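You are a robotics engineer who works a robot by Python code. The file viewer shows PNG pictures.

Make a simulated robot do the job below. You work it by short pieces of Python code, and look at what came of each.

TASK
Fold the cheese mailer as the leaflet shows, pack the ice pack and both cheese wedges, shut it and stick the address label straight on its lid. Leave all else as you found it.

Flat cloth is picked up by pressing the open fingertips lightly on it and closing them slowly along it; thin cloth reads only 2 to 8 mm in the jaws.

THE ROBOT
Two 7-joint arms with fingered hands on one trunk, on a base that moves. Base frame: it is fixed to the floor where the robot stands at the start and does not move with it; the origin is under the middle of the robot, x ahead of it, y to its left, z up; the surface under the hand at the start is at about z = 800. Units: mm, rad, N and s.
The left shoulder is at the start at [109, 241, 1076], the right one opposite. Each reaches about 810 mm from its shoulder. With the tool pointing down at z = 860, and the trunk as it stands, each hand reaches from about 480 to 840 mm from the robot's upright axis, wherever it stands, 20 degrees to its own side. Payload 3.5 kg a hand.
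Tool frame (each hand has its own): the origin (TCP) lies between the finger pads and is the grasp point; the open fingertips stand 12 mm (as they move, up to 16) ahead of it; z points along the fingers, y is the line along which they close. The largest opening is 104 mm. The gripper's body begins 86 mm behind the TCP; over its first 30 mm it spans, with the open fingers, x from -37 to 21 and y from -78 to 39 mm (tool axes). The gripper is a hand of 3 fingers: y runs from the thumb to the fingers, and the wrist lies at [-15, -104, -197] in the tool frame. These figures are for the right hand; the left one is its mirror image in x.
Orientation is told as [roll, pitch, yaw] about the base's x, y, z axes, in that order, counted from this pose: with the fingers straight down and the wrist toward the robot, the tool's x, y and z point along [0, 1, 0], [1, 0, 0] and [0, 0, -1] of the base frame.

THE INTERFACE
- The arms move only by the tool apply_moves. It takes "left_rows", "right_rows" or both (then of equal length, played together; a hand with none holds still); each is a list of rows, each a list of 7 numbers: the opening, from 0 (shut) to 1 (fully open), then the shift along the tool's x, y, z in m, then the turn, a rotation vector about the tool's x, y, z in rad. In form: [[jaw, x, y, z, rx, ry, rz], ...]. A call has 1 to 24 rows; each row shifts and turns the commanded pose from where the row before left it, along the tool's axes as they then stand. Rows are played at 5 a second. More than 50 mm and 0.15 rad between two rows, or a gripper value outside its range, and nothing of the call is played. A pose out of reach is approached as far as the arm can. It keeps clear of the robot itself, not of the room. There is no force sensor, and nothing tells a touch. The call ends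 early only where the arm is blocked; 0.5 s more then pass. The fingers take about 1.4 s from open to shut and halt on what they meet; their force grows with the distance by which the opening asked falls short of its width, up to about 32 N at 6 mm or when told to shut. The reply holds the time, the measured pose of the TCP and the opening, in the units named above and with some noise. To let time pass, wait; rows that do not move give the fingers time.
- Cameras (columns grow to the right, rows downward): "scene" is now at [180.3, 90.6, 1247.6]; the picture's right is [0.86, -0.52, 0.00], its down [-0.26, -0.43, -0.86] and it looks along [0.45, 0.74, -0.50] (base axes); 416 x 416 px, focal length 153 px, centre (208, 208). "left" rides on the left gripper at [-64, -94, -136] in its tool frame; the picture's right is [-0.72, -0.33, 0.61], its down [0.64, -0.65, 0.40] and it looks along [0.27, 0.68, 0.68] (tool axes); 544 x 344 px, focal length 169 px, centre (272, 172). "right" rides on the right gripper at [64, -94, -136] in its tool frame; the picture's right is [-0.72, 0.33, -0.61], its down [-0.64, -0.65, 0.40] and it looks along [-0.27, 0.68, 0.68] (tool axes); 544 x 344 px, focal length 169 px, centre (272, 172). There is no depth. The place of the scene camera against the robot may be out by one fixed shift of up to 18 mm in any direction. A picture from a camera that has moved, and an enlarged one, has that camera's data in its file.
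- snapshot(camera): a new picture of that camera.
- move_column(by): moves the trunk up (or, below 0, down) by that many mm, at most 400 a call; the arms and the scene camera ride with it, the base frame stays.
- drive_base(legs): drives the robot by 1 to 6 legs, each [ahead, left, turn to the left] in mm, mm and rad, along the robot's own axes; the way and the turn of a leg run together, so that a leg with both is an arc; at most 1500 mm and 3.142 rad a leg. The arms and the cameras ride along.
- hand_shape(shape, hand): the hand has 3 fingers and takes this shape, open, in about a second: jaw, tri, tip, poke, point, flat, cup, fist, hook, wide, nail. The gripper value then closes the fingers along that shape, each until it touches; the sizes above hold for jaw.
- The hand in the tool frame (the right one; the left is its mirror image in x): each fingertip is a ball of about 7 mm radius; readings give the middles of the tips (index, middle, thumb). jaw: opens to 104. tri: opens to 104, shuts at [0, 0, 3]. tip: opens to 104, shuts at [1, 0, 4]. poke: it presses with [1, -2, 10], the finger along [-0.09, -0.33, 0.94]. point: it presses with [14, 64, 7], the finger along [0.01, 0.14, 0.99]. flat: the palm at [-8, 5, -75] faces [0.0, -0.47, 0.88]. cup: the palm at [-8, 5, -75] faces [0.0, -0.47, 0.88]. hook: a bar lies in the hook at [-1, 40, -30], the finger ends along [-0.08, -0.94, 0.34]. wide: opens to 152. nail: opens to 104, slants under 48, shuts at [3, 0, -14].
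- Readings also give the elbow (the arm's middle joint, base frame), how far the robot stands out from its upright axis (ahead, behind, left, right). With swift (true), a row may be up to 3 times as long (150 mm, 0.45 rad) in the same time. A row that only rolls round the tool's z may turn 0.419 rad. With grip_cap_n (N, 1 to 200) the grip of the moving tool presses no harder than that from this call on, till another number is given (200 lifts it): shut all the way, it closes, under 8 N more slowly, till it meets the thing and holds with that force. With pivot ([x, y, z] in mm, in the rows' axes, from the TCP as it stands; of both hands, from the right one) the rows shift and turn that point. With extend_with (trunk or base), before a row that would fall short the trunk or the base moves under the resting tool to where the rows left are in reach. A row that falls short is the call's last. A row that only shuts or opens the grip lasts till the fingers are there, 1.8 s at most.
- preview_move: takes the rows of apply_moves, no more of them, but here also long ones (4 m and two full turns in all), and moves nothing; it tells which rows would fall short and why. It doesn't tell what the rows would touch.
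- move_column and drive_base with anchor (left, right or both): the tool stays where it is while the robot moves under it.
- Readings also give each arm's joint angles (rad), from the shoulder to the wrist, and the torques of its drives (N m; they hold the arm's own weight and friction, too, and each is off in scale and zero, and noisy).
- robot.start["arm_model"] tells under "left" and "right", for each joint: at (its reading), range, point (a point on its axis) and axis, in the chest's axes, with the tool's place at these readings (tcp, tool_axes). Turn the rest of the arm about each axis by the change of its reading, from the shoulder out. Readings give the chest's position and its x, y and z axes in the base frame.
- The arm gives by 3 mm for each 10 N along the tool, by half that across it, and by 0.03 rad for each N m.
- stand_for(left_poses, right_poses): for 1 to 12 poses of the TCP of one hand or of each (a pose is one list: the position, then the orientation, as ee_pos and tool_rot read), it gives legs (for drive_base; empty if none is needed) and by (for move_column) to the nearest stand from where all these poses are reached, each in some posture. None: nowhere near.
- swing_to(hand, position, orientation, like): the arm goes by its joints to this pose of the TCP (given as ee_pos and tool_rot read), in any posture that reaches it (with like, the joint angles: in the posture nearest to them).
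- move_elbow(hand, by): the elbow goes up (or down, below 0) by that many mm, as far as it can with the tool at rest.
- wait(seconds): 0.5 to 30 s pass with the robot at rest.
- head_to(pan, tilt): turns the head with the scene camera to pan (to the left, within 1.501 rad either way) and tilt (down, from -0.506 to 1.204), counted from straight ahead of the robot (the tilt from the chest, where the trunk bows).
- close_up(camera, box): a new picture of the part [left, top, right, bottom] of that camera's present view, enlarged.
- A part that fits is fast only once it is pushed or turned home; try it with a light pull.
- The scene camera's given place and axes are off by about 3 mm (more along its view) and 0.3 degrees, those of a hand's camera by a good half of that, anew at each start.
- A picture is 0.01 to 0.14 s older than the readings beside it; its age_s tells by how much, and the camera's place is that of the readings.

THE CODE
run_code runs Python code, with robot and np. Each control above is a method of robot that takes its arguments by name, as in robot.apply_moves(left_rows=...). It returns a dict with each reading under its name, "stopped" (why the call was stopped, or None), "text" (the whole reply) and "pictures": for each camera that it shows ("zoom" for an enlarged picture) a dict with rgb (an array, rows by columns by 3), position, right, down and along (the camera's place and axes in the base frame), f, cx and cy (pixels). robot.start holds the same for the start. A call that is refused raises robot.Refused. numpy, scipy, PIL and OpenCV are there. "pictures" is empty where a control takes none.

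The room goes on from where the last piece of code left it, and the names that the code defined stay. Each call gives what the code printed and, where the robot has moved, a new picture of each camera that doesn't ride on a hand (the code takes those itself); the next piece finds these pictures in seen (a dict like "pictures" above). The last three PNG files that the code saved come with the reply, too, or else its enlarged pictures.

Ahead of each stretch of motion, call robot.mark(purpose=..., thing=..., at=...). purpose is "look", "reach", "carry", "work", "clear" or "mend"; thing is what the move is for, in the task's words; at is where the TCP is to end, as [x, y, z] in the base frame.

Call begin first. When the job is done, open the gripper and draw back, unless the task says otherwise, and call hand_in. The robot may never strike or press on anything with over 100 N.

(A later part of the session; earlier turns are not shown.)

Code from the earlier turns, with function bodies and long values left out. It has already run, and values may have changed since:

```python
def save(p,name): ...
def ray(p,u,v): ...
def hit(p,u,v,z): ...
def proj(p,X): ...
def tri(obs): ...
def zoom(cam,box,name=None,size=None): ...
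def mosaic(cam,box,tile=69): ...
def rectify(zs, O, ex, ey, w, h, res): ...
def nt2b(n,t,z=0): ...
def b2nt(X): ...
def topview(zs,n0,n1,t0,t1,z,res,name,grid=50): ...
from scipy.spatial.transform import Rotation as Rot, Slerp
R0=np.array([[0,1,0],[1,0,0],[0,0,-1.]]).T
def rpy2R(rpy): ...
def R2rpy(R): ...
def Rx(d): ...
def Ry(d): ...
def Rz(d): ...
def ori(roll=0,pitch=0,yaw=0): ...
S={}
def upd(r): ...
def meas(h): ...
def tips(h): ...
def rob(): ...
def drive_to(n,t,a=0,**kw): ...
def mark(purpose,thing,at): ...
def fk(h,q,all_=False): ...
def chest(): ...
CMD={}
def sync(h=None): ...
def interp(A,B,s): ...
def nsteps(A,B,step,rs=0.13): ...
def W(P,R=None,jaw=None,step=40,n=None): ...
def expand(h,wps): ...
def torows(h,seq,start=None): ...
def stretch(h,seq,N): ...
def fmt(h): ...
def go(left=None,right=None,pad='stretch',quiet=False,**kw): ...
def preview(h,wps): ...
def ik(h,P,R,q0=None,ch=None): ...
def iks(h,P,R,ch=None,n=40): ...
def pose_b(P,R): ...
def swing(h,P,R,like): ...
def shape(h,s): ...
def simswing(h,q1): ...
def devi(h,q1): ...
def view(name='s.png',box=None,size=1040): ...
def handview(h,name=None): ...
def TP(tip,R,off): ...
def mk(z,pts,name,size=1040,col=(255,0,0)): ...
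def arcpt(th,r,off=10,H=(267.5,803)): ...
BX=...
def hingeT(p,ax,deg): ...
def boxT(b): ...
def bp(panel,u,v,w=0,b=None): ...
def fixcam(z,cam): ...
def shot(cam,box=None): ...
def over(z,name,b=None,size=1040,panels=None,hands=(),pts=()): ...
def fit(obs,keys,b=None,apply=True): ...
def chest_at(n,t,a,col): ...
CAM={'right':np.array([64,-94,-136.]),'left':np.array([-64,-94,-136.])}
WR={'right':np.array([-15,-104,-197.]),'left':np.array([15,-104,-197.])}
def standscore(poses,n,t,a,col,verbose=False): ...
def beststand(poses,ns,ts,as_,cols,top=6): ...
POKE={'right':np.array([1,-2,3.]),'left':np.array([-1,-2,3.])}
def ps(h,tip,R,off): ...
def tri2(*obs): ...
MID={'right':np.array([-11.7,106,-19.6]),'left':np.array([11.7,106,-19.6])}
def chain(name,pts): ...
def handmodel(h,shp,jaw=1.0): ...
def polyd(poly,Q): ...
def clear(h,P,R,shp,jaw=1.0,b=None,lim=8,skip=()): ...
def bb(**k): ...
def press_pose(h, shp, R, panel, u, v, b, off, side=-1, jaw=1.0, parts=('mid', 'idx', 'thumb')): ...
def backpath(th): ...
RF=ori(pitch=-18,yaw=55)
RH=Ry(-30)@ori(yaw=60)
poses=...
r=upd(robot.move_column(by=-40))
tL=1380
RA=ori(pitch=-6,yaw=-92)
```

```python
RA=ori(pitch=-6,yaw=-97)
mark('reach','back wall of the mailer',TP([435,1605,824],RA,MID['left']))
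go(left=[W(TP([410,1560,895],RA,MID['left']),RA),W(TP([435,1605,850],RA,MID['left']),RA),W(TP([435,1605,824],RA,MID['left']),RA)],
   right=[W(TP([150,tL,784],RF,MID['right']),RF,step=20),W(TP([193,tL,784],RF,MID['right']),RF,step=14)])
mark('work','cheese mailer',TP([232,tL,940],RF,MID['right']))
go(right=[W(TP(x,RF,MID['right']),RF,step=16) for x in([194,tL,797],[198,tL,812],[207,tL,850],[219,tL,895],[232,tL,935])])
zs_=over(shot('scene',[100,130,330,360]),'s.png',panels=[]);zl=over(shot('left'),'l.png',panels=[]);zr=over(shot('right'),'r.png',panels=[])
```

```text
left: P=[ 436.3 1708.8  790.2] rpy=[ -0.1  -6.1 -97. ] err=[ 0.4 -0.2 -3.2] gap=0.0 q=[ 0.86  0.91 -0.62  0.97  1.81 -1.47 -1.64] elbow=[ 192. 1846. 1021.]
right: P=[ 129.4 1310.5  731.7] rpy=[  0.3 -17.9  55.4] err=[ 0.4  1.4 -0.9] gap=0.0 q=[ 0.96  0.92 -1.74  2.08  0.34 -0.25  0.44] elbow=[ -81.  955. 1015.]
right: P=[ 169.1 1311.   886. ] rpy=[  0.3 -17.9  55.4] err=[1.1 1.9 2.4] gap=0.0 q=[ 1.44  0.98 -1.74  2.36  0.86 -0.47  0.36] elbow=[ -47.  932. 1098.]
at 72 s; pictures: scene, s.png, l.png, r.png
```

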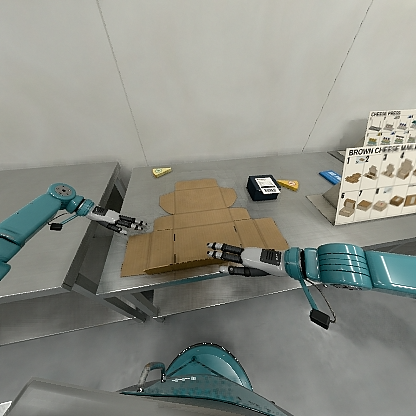

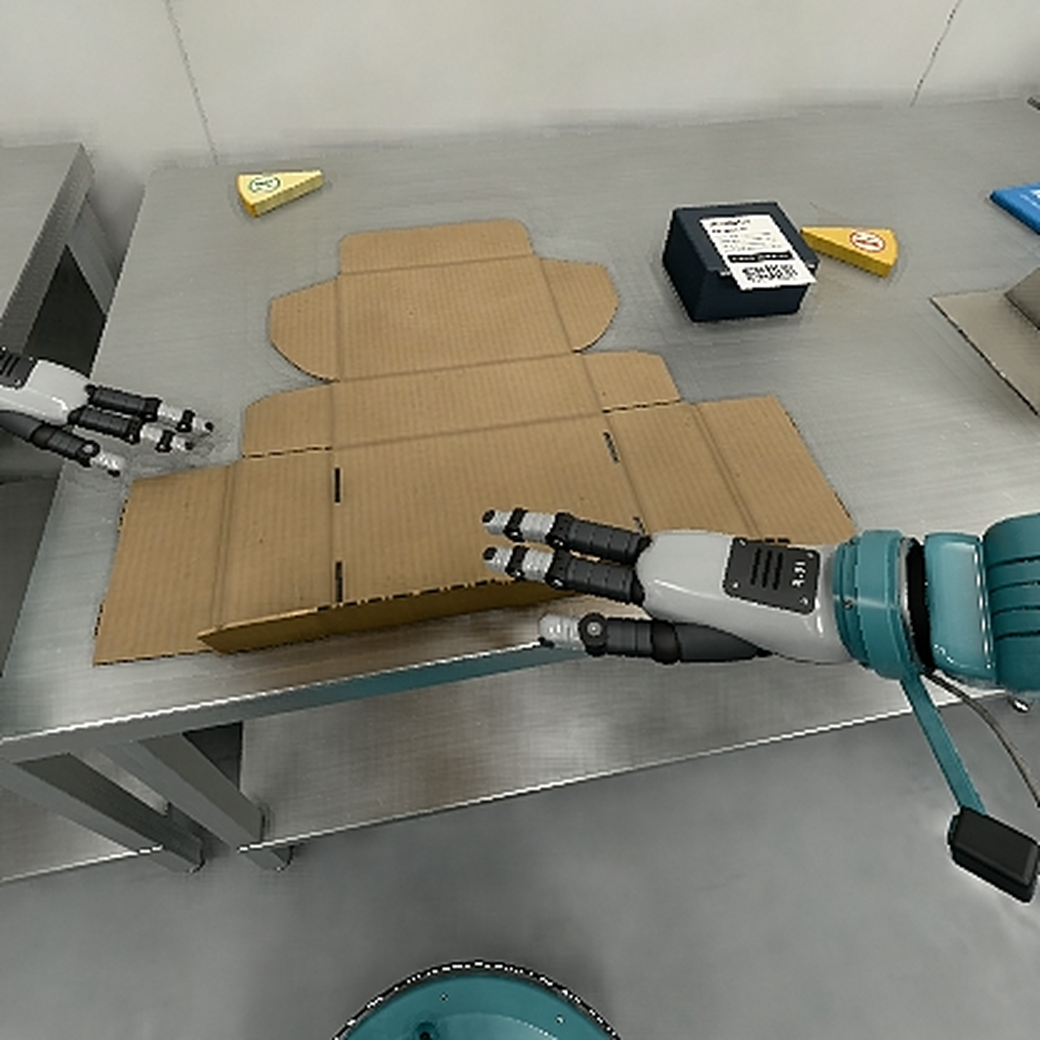

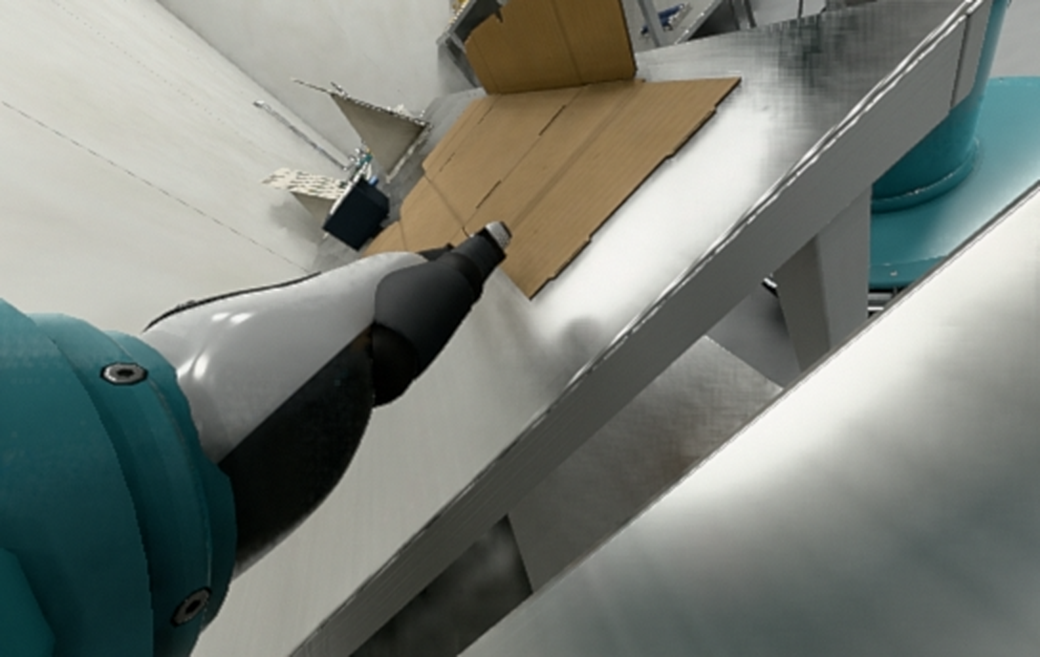

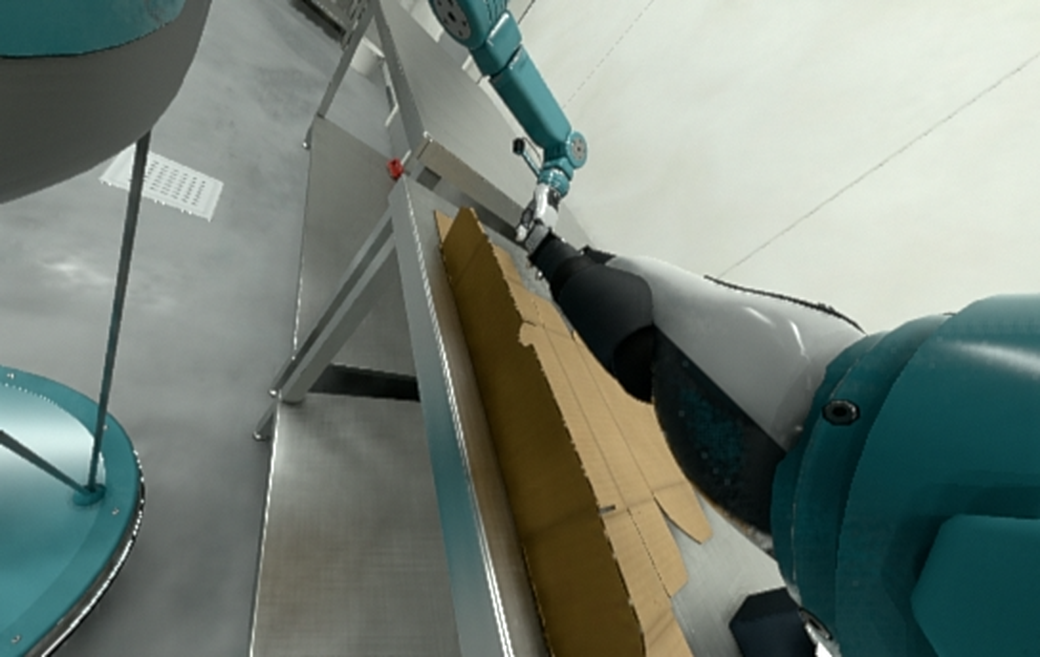

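```python
fit([(zs_,'iR',(77,-292),(779,397)),(zs_,'iL',(-77,292),(94,665)),(zs_,'iL',(77,292),(134,478)),(zs_,'base',(84,-123),(603,411)),(zs_,'base',(84,123),(335,448)),(zs_,'lid',(163,-116),(574,351)),(zs_,'tuck',(325,-112),(533,255)),(zs_,'tuck',(325,112),(342,274)),
     (zr,'front',(-153,0),(519,335)),(zr,'front',(-163,-10),(531,344)),(zs_,'eFL',(-146,202),(198,636))],['n','t','yaw','front'])
zs_=over(shot('scene',[100,130,330,360]),'s.png');zr=over(shot('right'),'r.png')
def wallgrip(v,depth,b=None):
    b=b or BX;T=boxT(b)['front'];P=(T@np.array([-163+depth,v,-1.5,1.]))[:3]
    z=T[:3,0];y=T[:3,2];return P,np.array([np.cross(y,z),y,z]).T
P,R=wallgrip(0,30);print(P,Rot.from_matrix(R@R0.T).as_euler('xyz',degrees=True))
preview('right',[W(P-R[:,2]*60+[15,0,0],R),W(P,R),W(P+[-60,0,0],R),W(*wallgrip(0,30,bb(n=270,z=870,tilt=26)))])
```

```text
{'n': 321.1, 't': 1370.3, 'yaw': -0.6, 'front': 78.3} resid mm [-3.5 -1.6  0.4 -1.6  1.1  2.  -1.2  1.2 -0.2 -0.5 -0.7  2.2  3.   0.6
  0.   1.8 -0.4  3.8 -1.1 -1.4 -0.4 -1.1]
[ 225.7   1371.299  850.678] [ -0.  -11.7  -0.6]
right right hand would fall short: row 3, 4 (row 3: the arm would meet the robot's body; short by 35.0 mm and 0.0 rad; another posture of the arm reaches the last pose; with extend_with the robot looks for a place from which the rows are in reach)
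right fingertips at the last pose, as now bent (base frame): [[-95.0, 1415.0, 992.0], [-81.0, 1395.0, 985.0], [-135.0, 1432.0, 1024.0]]
at 72 s; pictures: scene, s.png, r.png
```

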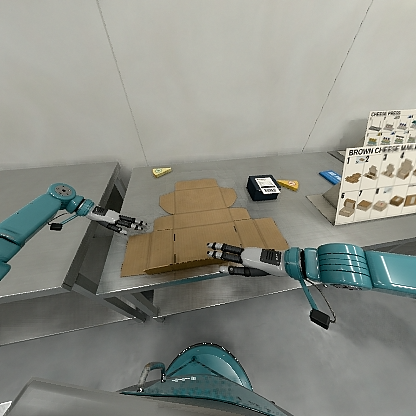

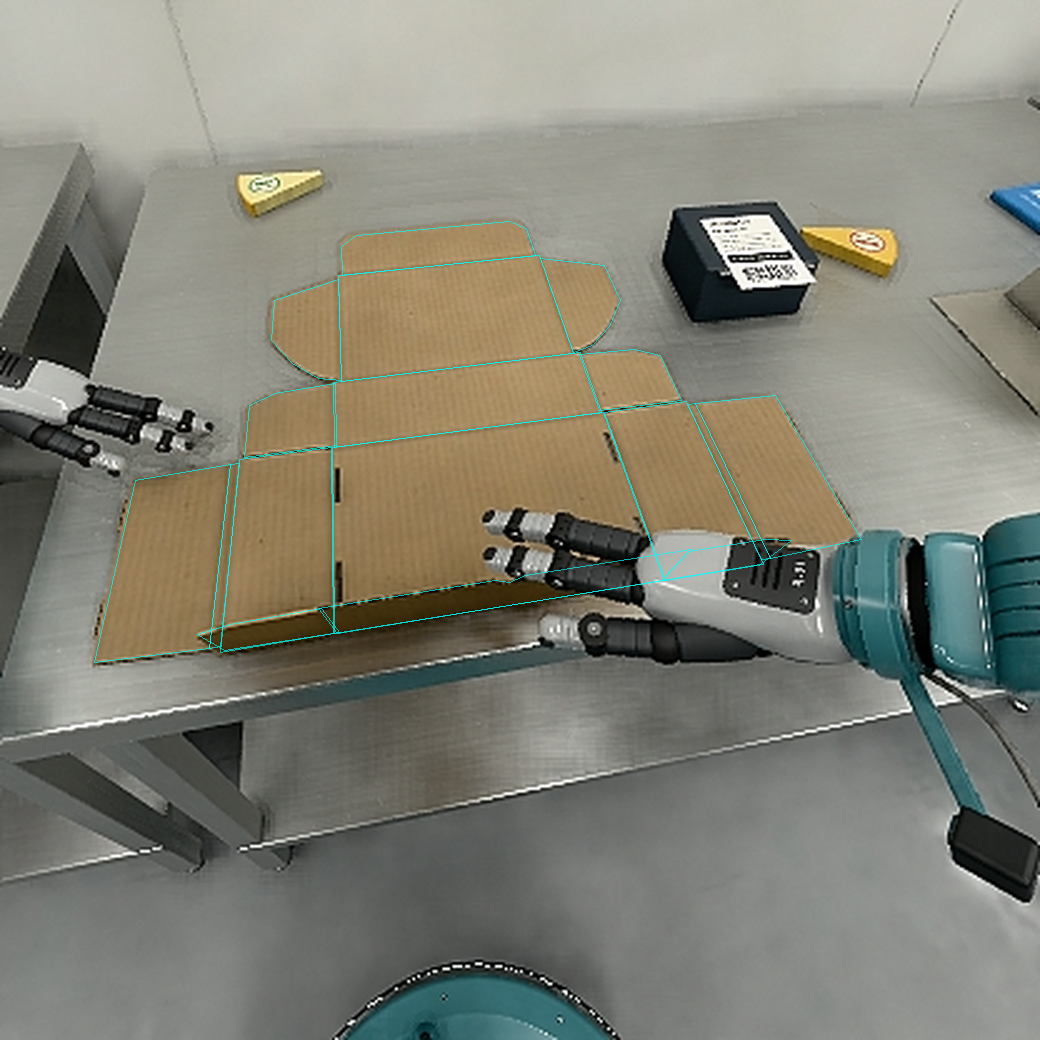

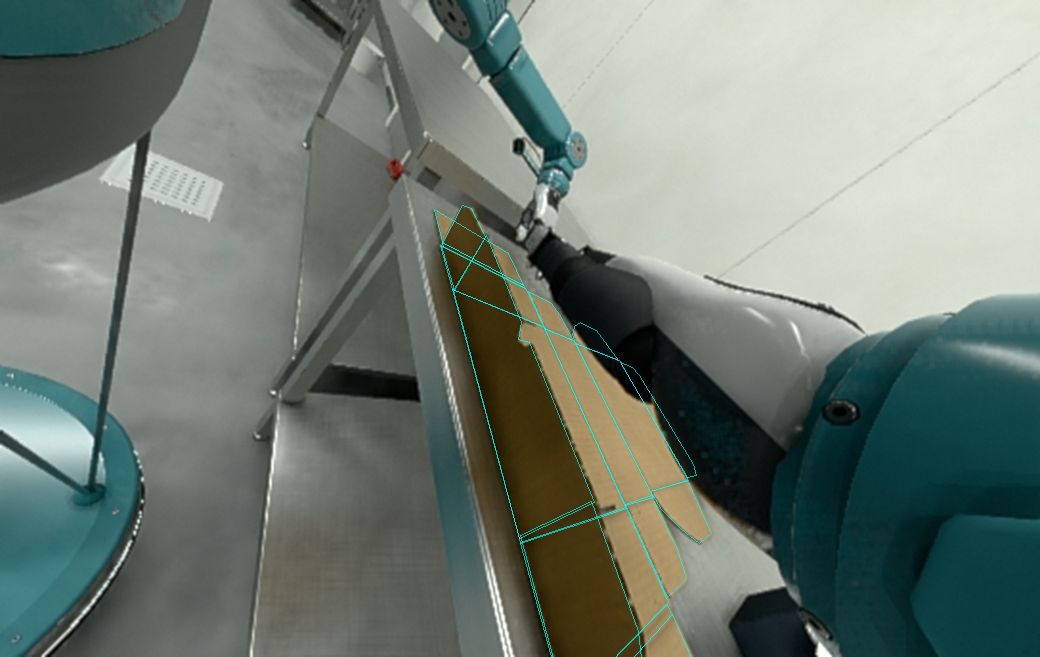

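```python
mark('mend','front wall of the mailer',P)
shape('right','jaw')
P,R=wallgrip(0,30)
go(right=[W([205,1345,915],ori(pitch=-12,yaw=28),jaw=0.8),W(P-R[:,2]*55+[6,0,0],R,jaw=0.5),W(P,R,jaw=0.35,step=20)],left=[W(CMD['left'][0]+[8,15,0])])
go(right=[W(None,jaw=0.0)])
print(S['right_fingertips'])
zr=over(shot('right'),'r.png',panels=['front']);zs_=over(shot('scene',[140,190,300,350]),'s.png')
```

```text
right jaw [[5.5, 60.0, 2.0], [-11.4, 64.2, 3.7], [11.0, -51.9, 4.0]] 97.5 None
left: P=[ 444.4 1723.7  793.4] rpy=[ -0.2  -6.  -97. ] err=[ 0.5 -0.3 -0. ] gap=0.0 q=[ 0.91  0.89 -0.62  0.87  1.8  -1.51 -1.69] elbow=[ 198. 1839. 1029.]
right: P=[ 225.6 1370.8  851.6] rpy=[ -0.1 -11.4  -0.5] err=[-0.1 -0.5  0.9] gap=38.5 q=[ 1.16  0.3  -1.62  2.21  0.15 -1.69  1.47] elbow=[  64. 1079. 1000.]
right: P=[ 225.7 1370.7  851.9] rpy=[ -0.1 -11.4  -0.5] err=[-0.  -0.6  1.2] gap=0.0 q=[ 1.16  0.3  -1.62  2.21  0.15 -1.69  1.47] elbow=[  64. 1079. 1000.]
[[6.5, 3.5, 4.3], [-10.8, 3.7, 3.0], [0.4, -10.0, 3.4]]
at 78 s; pictures: scene, r.png, s.png
```

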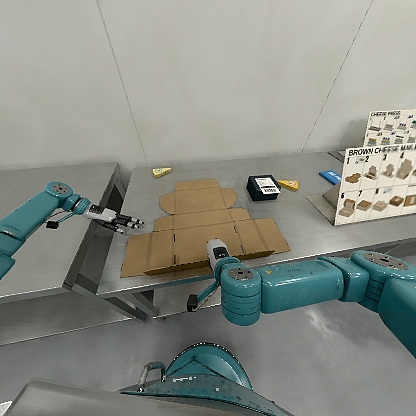

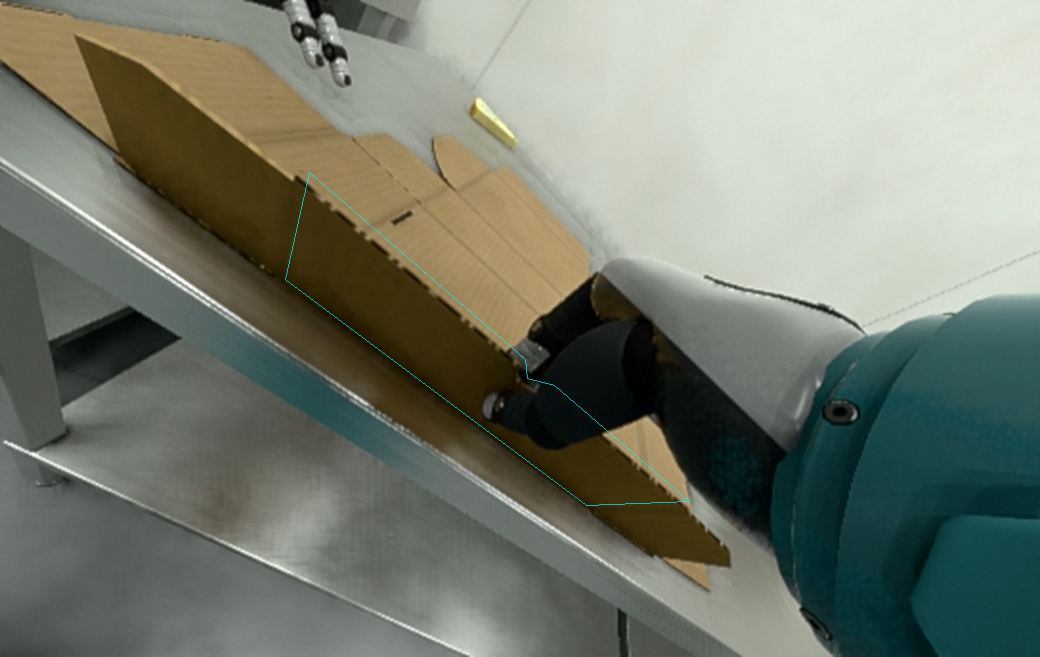

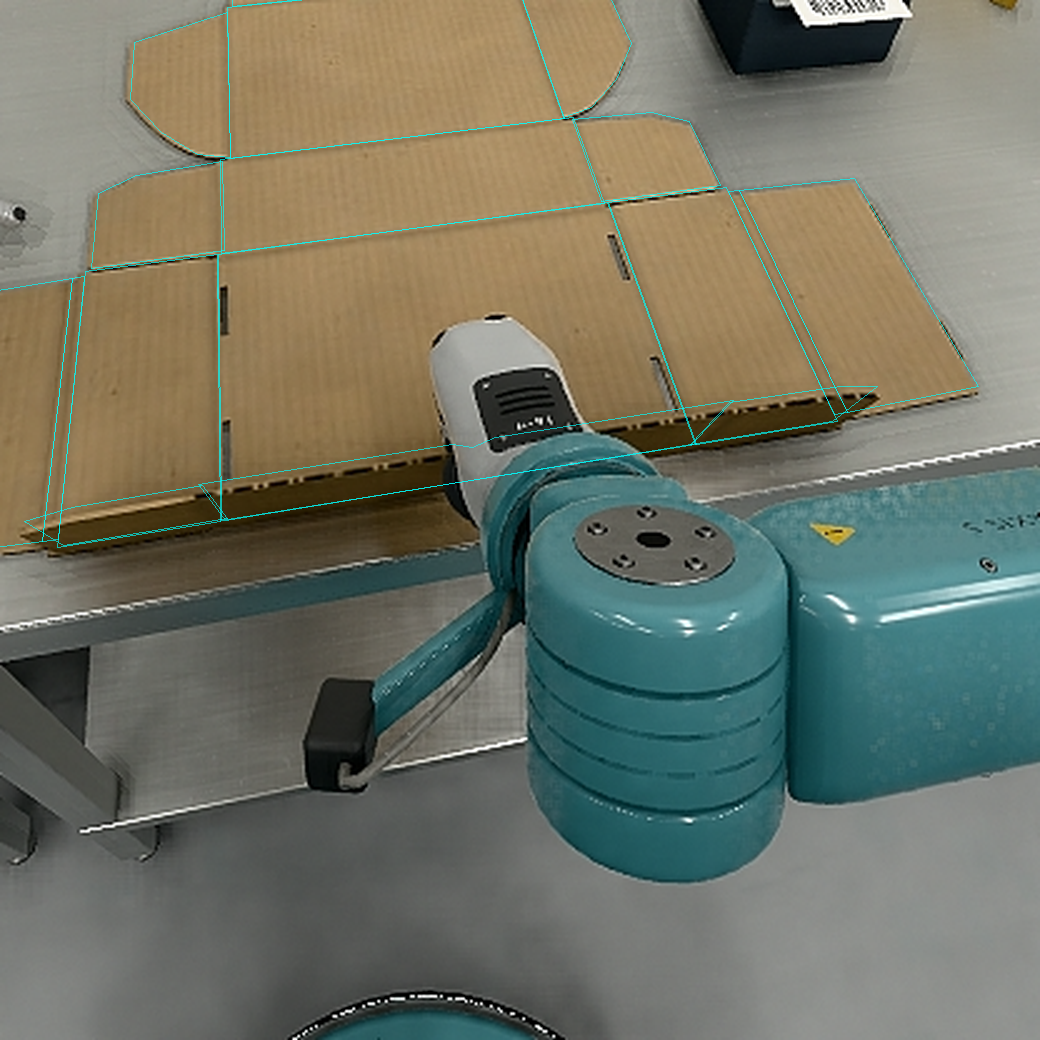

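```python
P1,R1=wallgrip(0,30,bb(n=283,t=1345,z=868,tilt=23,yaw=0));print(P1)
mark('carry','cheese mailer',P1)
go(right=[W(P+[0,-3,20],ori(pitch=-9,yaw=-0.5),step=12),W(P1,R1,step=18)])
zs_=over(shot('scene',[100,120,320,340]),'s.png',panels=[]);zl=over(shot('left'),'l.png',panels=[]);zr=over(shot('right'),'r.png',panels=[])
```

```text
[ 220.486 1345.     981.987]
right: P=[ 223.1 1347.   982.3] rpy=[ 0.2 11.2  0.1] err=[2.6 2.  0.3] gap=0.0 q=[ 1.58  0.3  -1.3   2.11  1.1  -1.77  1.38] elbow=[ 106. 1065. 1123.]
at 80 s; pictures: scene, s.png, l.png, r.png
```

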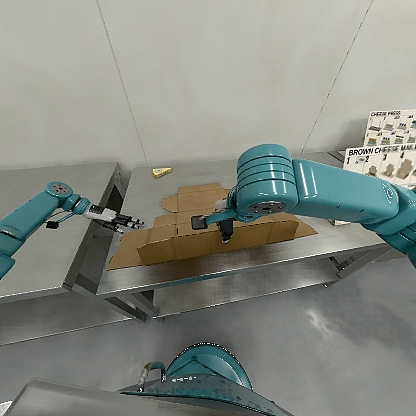

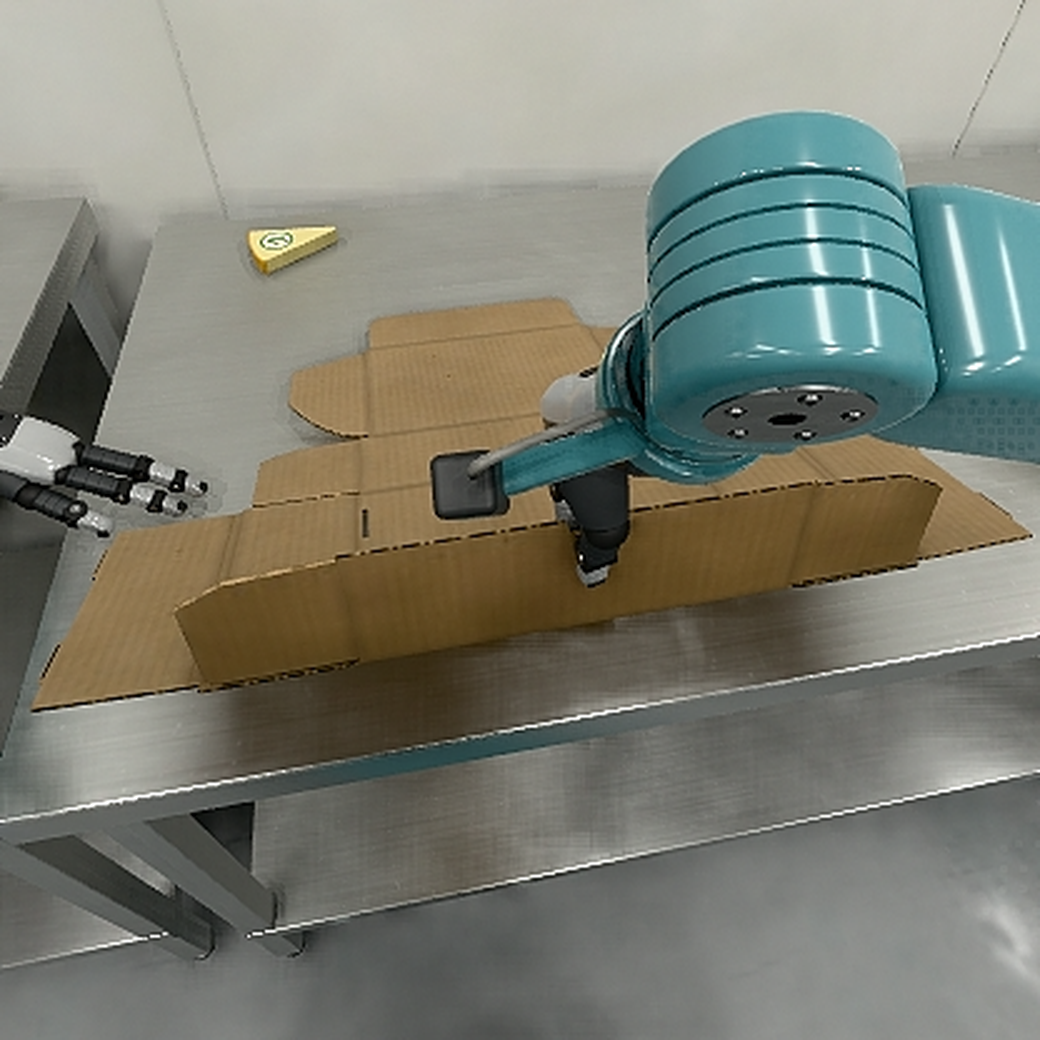

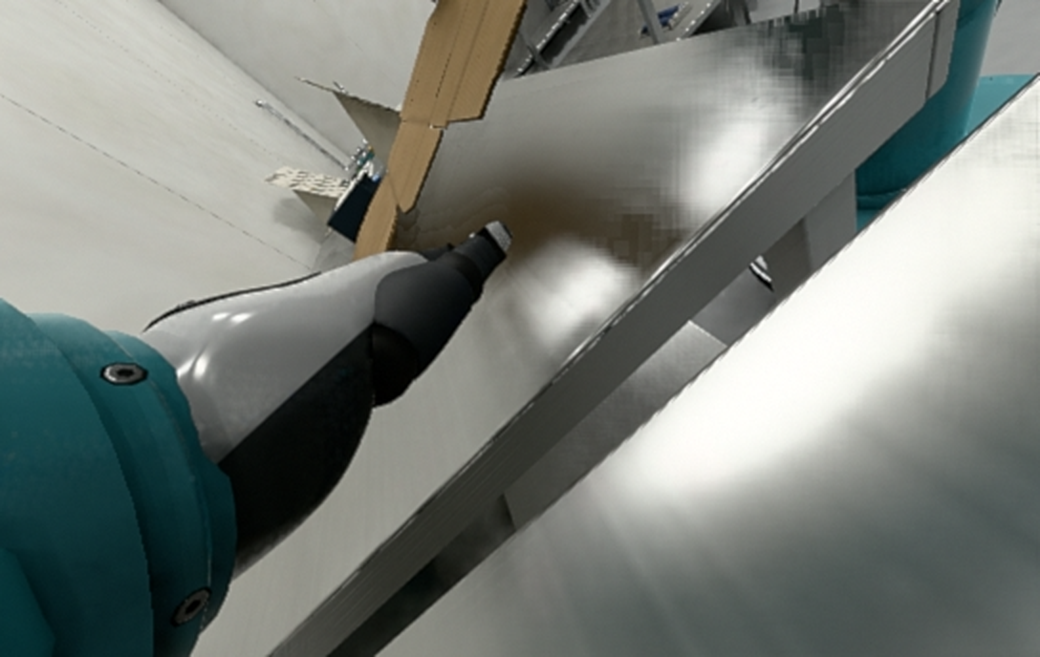

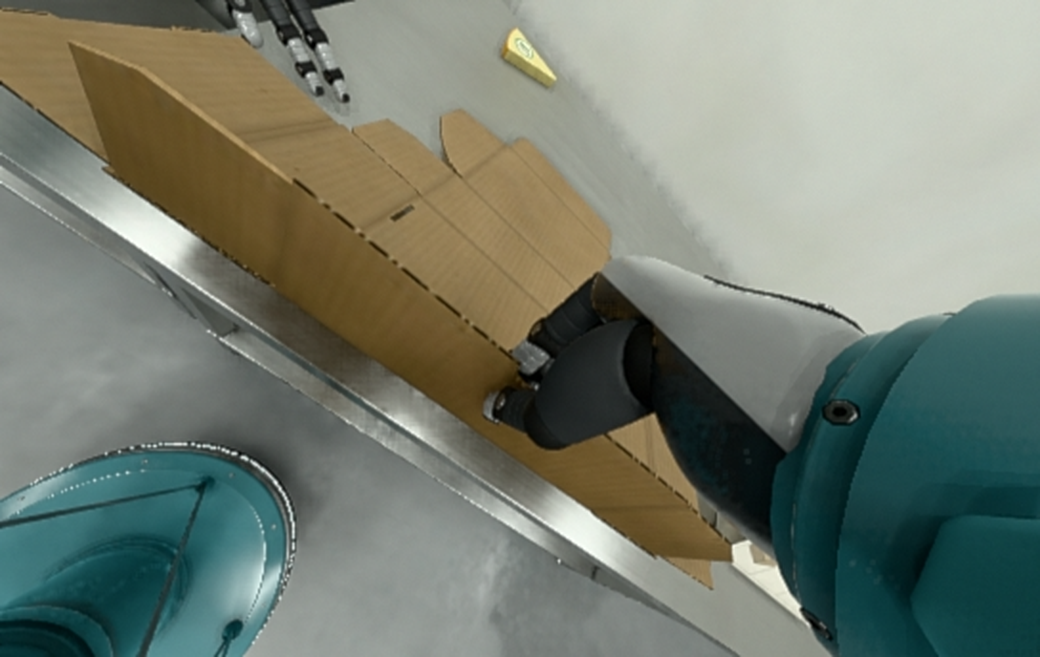

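```python
BX.update(n=283,t=1345,z=868,tilt=23,yaw=0,back=-18)
fit([(zs_,'iL',(-77,292),(33,709)),(zs_,'iL',(77,292),(118,533)),(zs_,'eBL',(86,202),(252,505)),(zs_,'base',(84,123),(357,492)),(zs_,'lid',(163,116),(366,435)),(zs_,'tuck',(325,112),(368,350)),(zs_,'tuck',(325,-112),(580,325)),(zs_,'iR',(-77,-292),(1032,536)),(zs_,'eFL',(-146,202),(175,608)),
 (zl,'iL',(77,292),(485,118)),(zl,'eBL',(86,202),(443,128)),(zl,'eBL',(146,202),(414,207)),(zr,'eBL',(146,202),(388,120)),(zr,'eFL',(-146,202),(69,42))],['n','t','z','yaw','tilt','roll','back','lid','front'])
over(zs_,'s.png');over(zl,'l.png')
print(bp('back',84,123),bp('back',163,123),bp('eBL',146,202),bp('dL',232,186),bp('tuck',398,90))
```

```text
{'n': 285.4, 't': 1350.3, 'z': 879.8, 'yaw': 0.8, 'tilt': 18.1, 'roll': -0.0, 'back': 2.0, 'lid': 2.4, 'front': 81.9} resid mm [-1.8 -0.1 -0.4 -0.2 -1.1  0.9  1.8 -0.1  1.5  1.4  1.   0.3  0.6 -0.5
 -1.9 -1.4 -2.2  1.5 -1.6 -0.8  1.5  0.8  1.  -1.7  2.  -1.6  1.3  0.6]
[ 367.674 1474.461  879.8  ] [ 443.569 1475.521  857.892] [ 426.134 1554.285  862.606] [ 509.719 1539.45   841.55 ] [ 672.321 1445.712  802.235]
at 80 s; pictures: s.png, l.png
```

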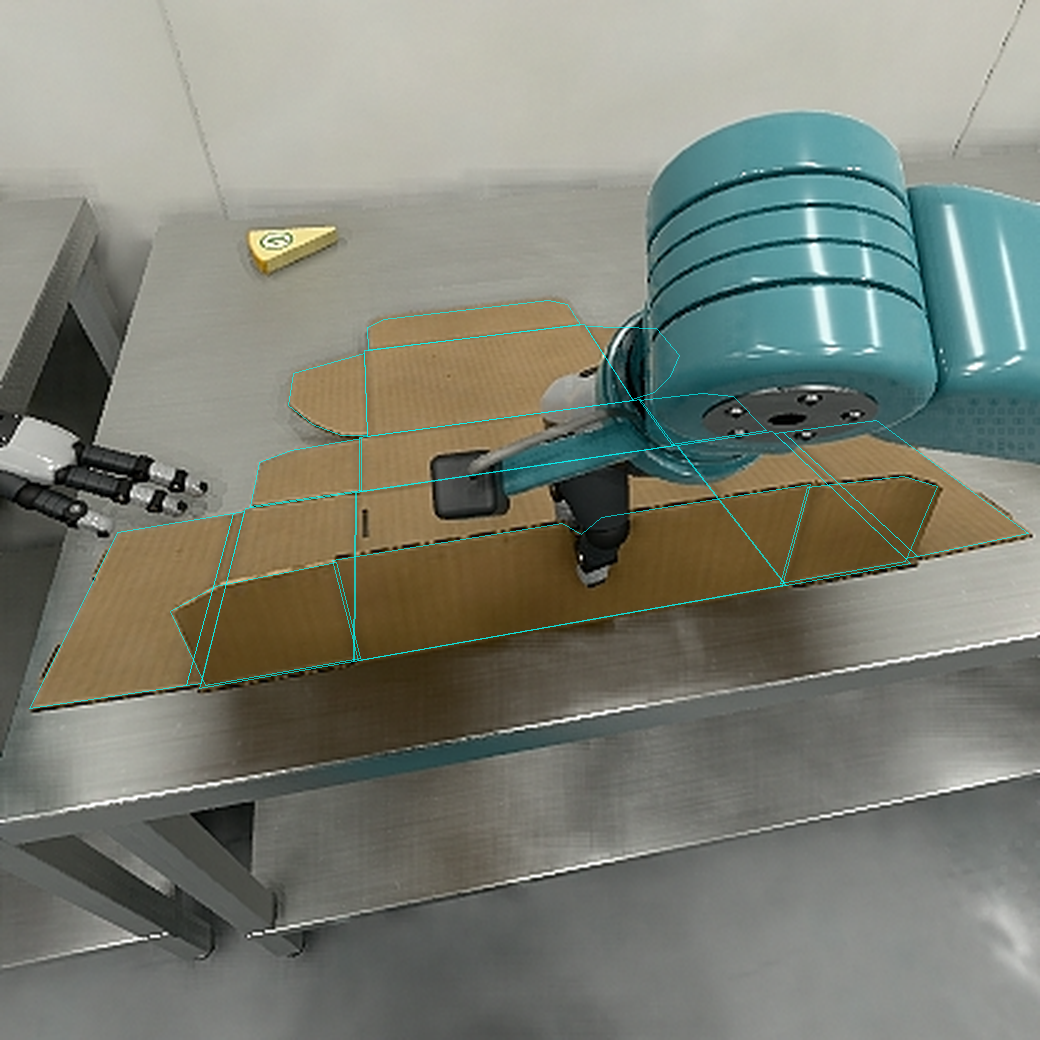

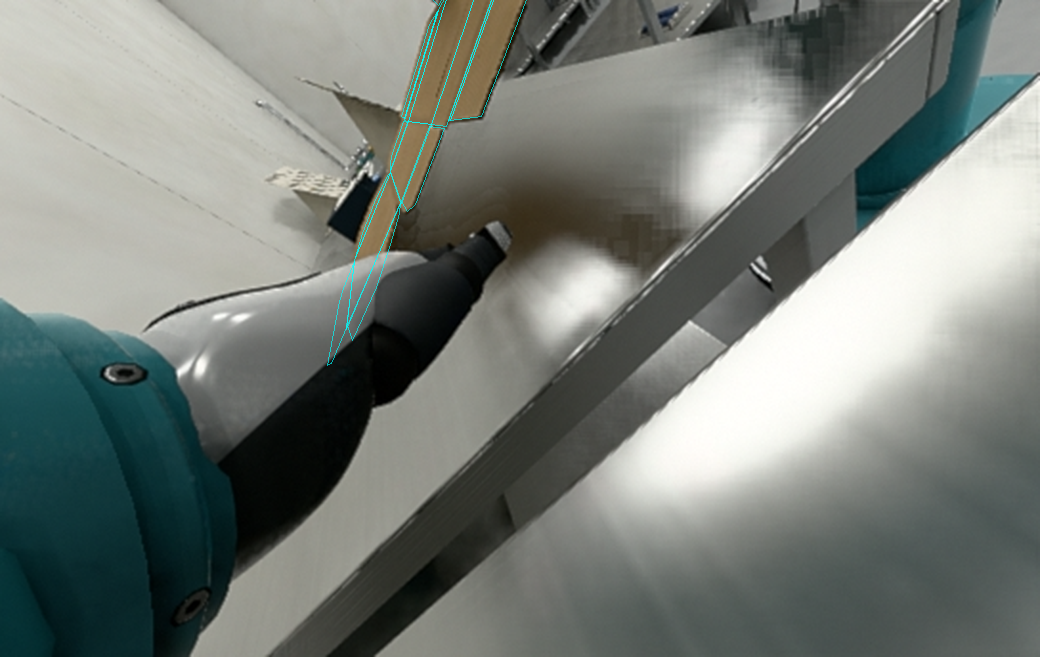

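```python
def lp(tip,pitch,yaw): R=ori(pitch=pitch,yaw=yaw);return W(TP(tip,R,MID['left']),R,step=30)
wl=[lp([438,1560,820],-10,-97),lp([437,1505,817],-17,-97),lp([437,1448,816],-23,-97)]
for w in wl: print(clear('left',w['P'],w['R'],'flat'))
preview('left',wl)
bdown=bb(n=284,t=1349,z=803,tilt=0,yaw=0.5,front=85,back=0,lid=0)
P2,R2=wallgrip(-2,30,bdown);P2[2]+=2;print(P2)
preview('right',[W(P2,R2)])
mark('reach','back wall of the mailer',wl[-1]['P'])
go(left=wl)
zs_=over(shot('scene',[100,120,320,340]),'s.png',hands=['left'])
```

```text
palm/eBL:2 mid/eBL:7 idx/eBL:8
left every row is in reach
left fingertips at the last pose, as now bent (base frame): [[-20.0, 1518.0, 816.0], [5.0, 1511.0, 815.0], [-55.0, 1559.0, 822.0]]
[ 194.256 1346.217  853.683]
right every row is in reach
right fingertips at the last pose, as now bent (base frame): [[-197.0, 1353.0, 851.0], [-192.0, 1337.0, 852.0], [-206.0, 1344.0, 852.0]]
left: P=[ 436.8 1538.7  757.8] rpy=[  0.  -23.2 -96.9] err=[0.5 0.1 1.3] gap=0.0 q=[ 0.87  0.58 -0.6   0.83  1.89 -1.34 -1.68] elbow=[ 210. 1761.  977.]
at 82 s; pictures: scene, s.png
```

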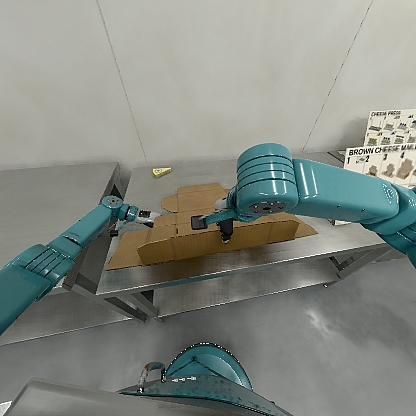

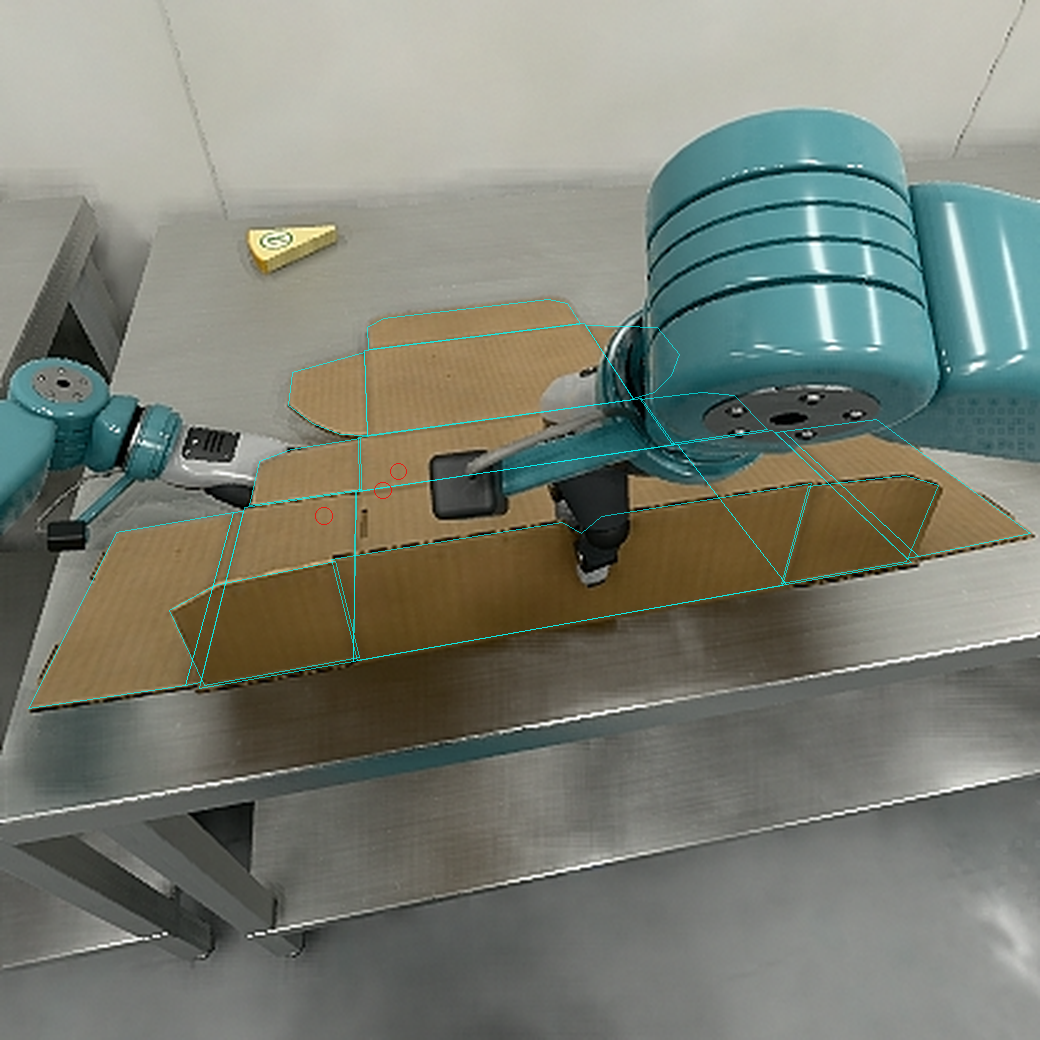

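```python
mark('carry','cheese mailer',P2)
go(right=[W([205,1346,915],ori(pitch=1,yaw=0.3),step=20),W(P2+[0,0,1],R2,step=14)])
BX.update(n=284,t=1349,z=830,tilt=-9,yaw=0.5,front=94,back=5,lid=0)
zs_=over(shot('scene',[100,120,320,340]),'s.png');zl=over(shot('left'),'l.png');zr=over(shot('right'),'r.png')
```

```text
right: P=[ 194.9 1348.   855.4] rpy=[-0.2 -4.9  0.6] err=[0.6 1.7 0.7] gap=0.0 q=[ 1.34  0.38 -1.72  2.32  0.37 -1.66  1.6 ] elbow=[  76. 1052. 1041.]
at 85 s; pictures: scene, s.png, l.png, r.png
```

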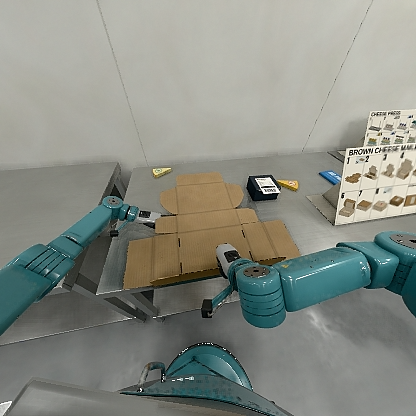

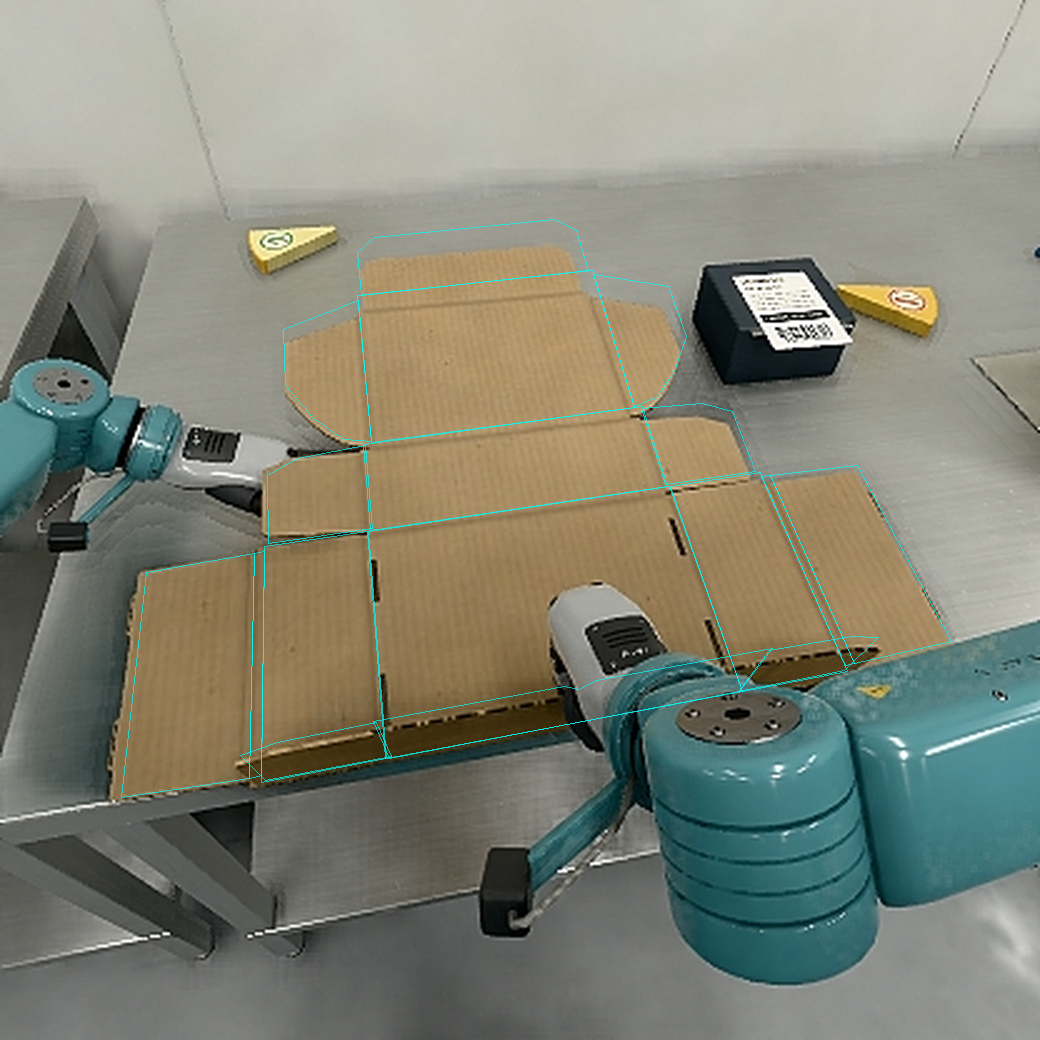

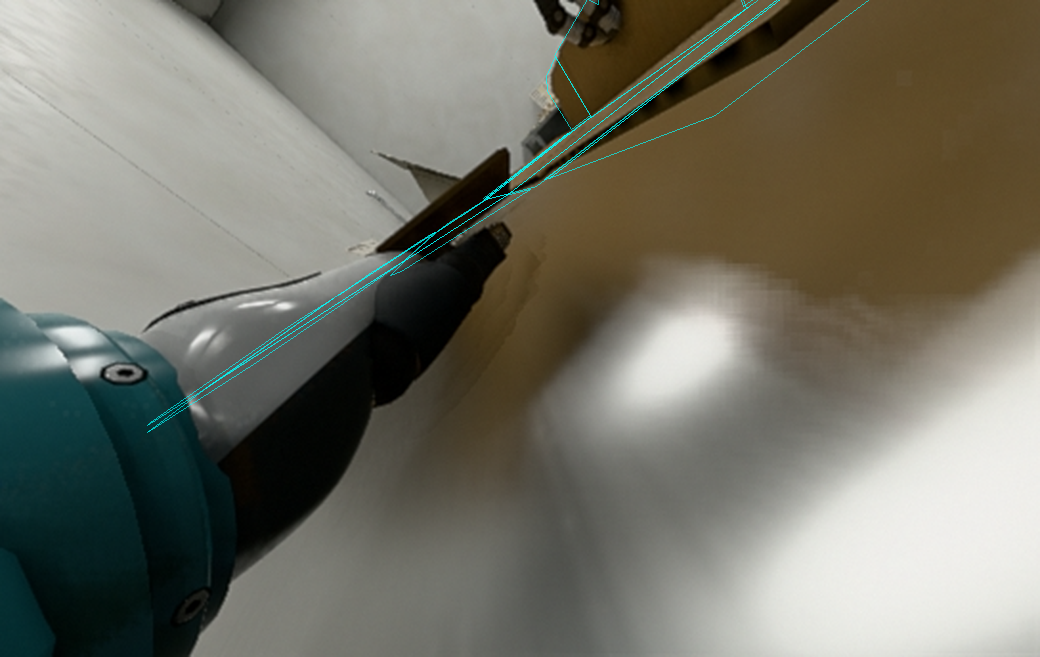

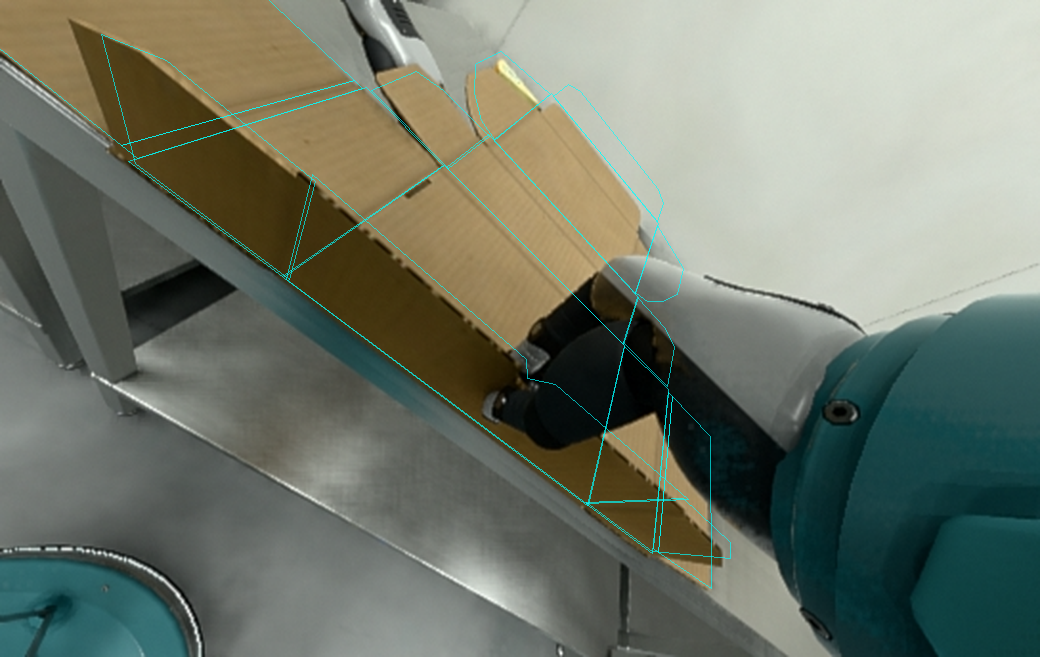

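```python
mark('clear','front wall of the mailer',[225,1350,925])
go(right=[W(None,jaw=0.3,n=2),W([197,1347,900],jaw=0.4,step=25),W([235,1352,925],Ry(-10)@ori(yaw=25),jaw=0.4)])
shape('right','poke')
zs_=over(shot('scene',[100,120,320,340]),'s.png');zr=over(shot('right'),'r.png',hands=['right'])
```

```text
right: P=[ 236.  1353.6  927.4] rpy=[-4.5 -9.2 25.7] err=[1.  1.6 2.4] gap=39.2 q=[ 1.54  0.49 -1.61  2.31  0.6  -1.29  1.16] elbow=[  74. 1020. 1105.]
right poke [[1.6, 6.3, 5.7], [-9.6, -3.6, -45.1], [9.8, 0.9, -39.0]] 0.0 None
at 90 s; pictures: scene, s.png, r.png
```

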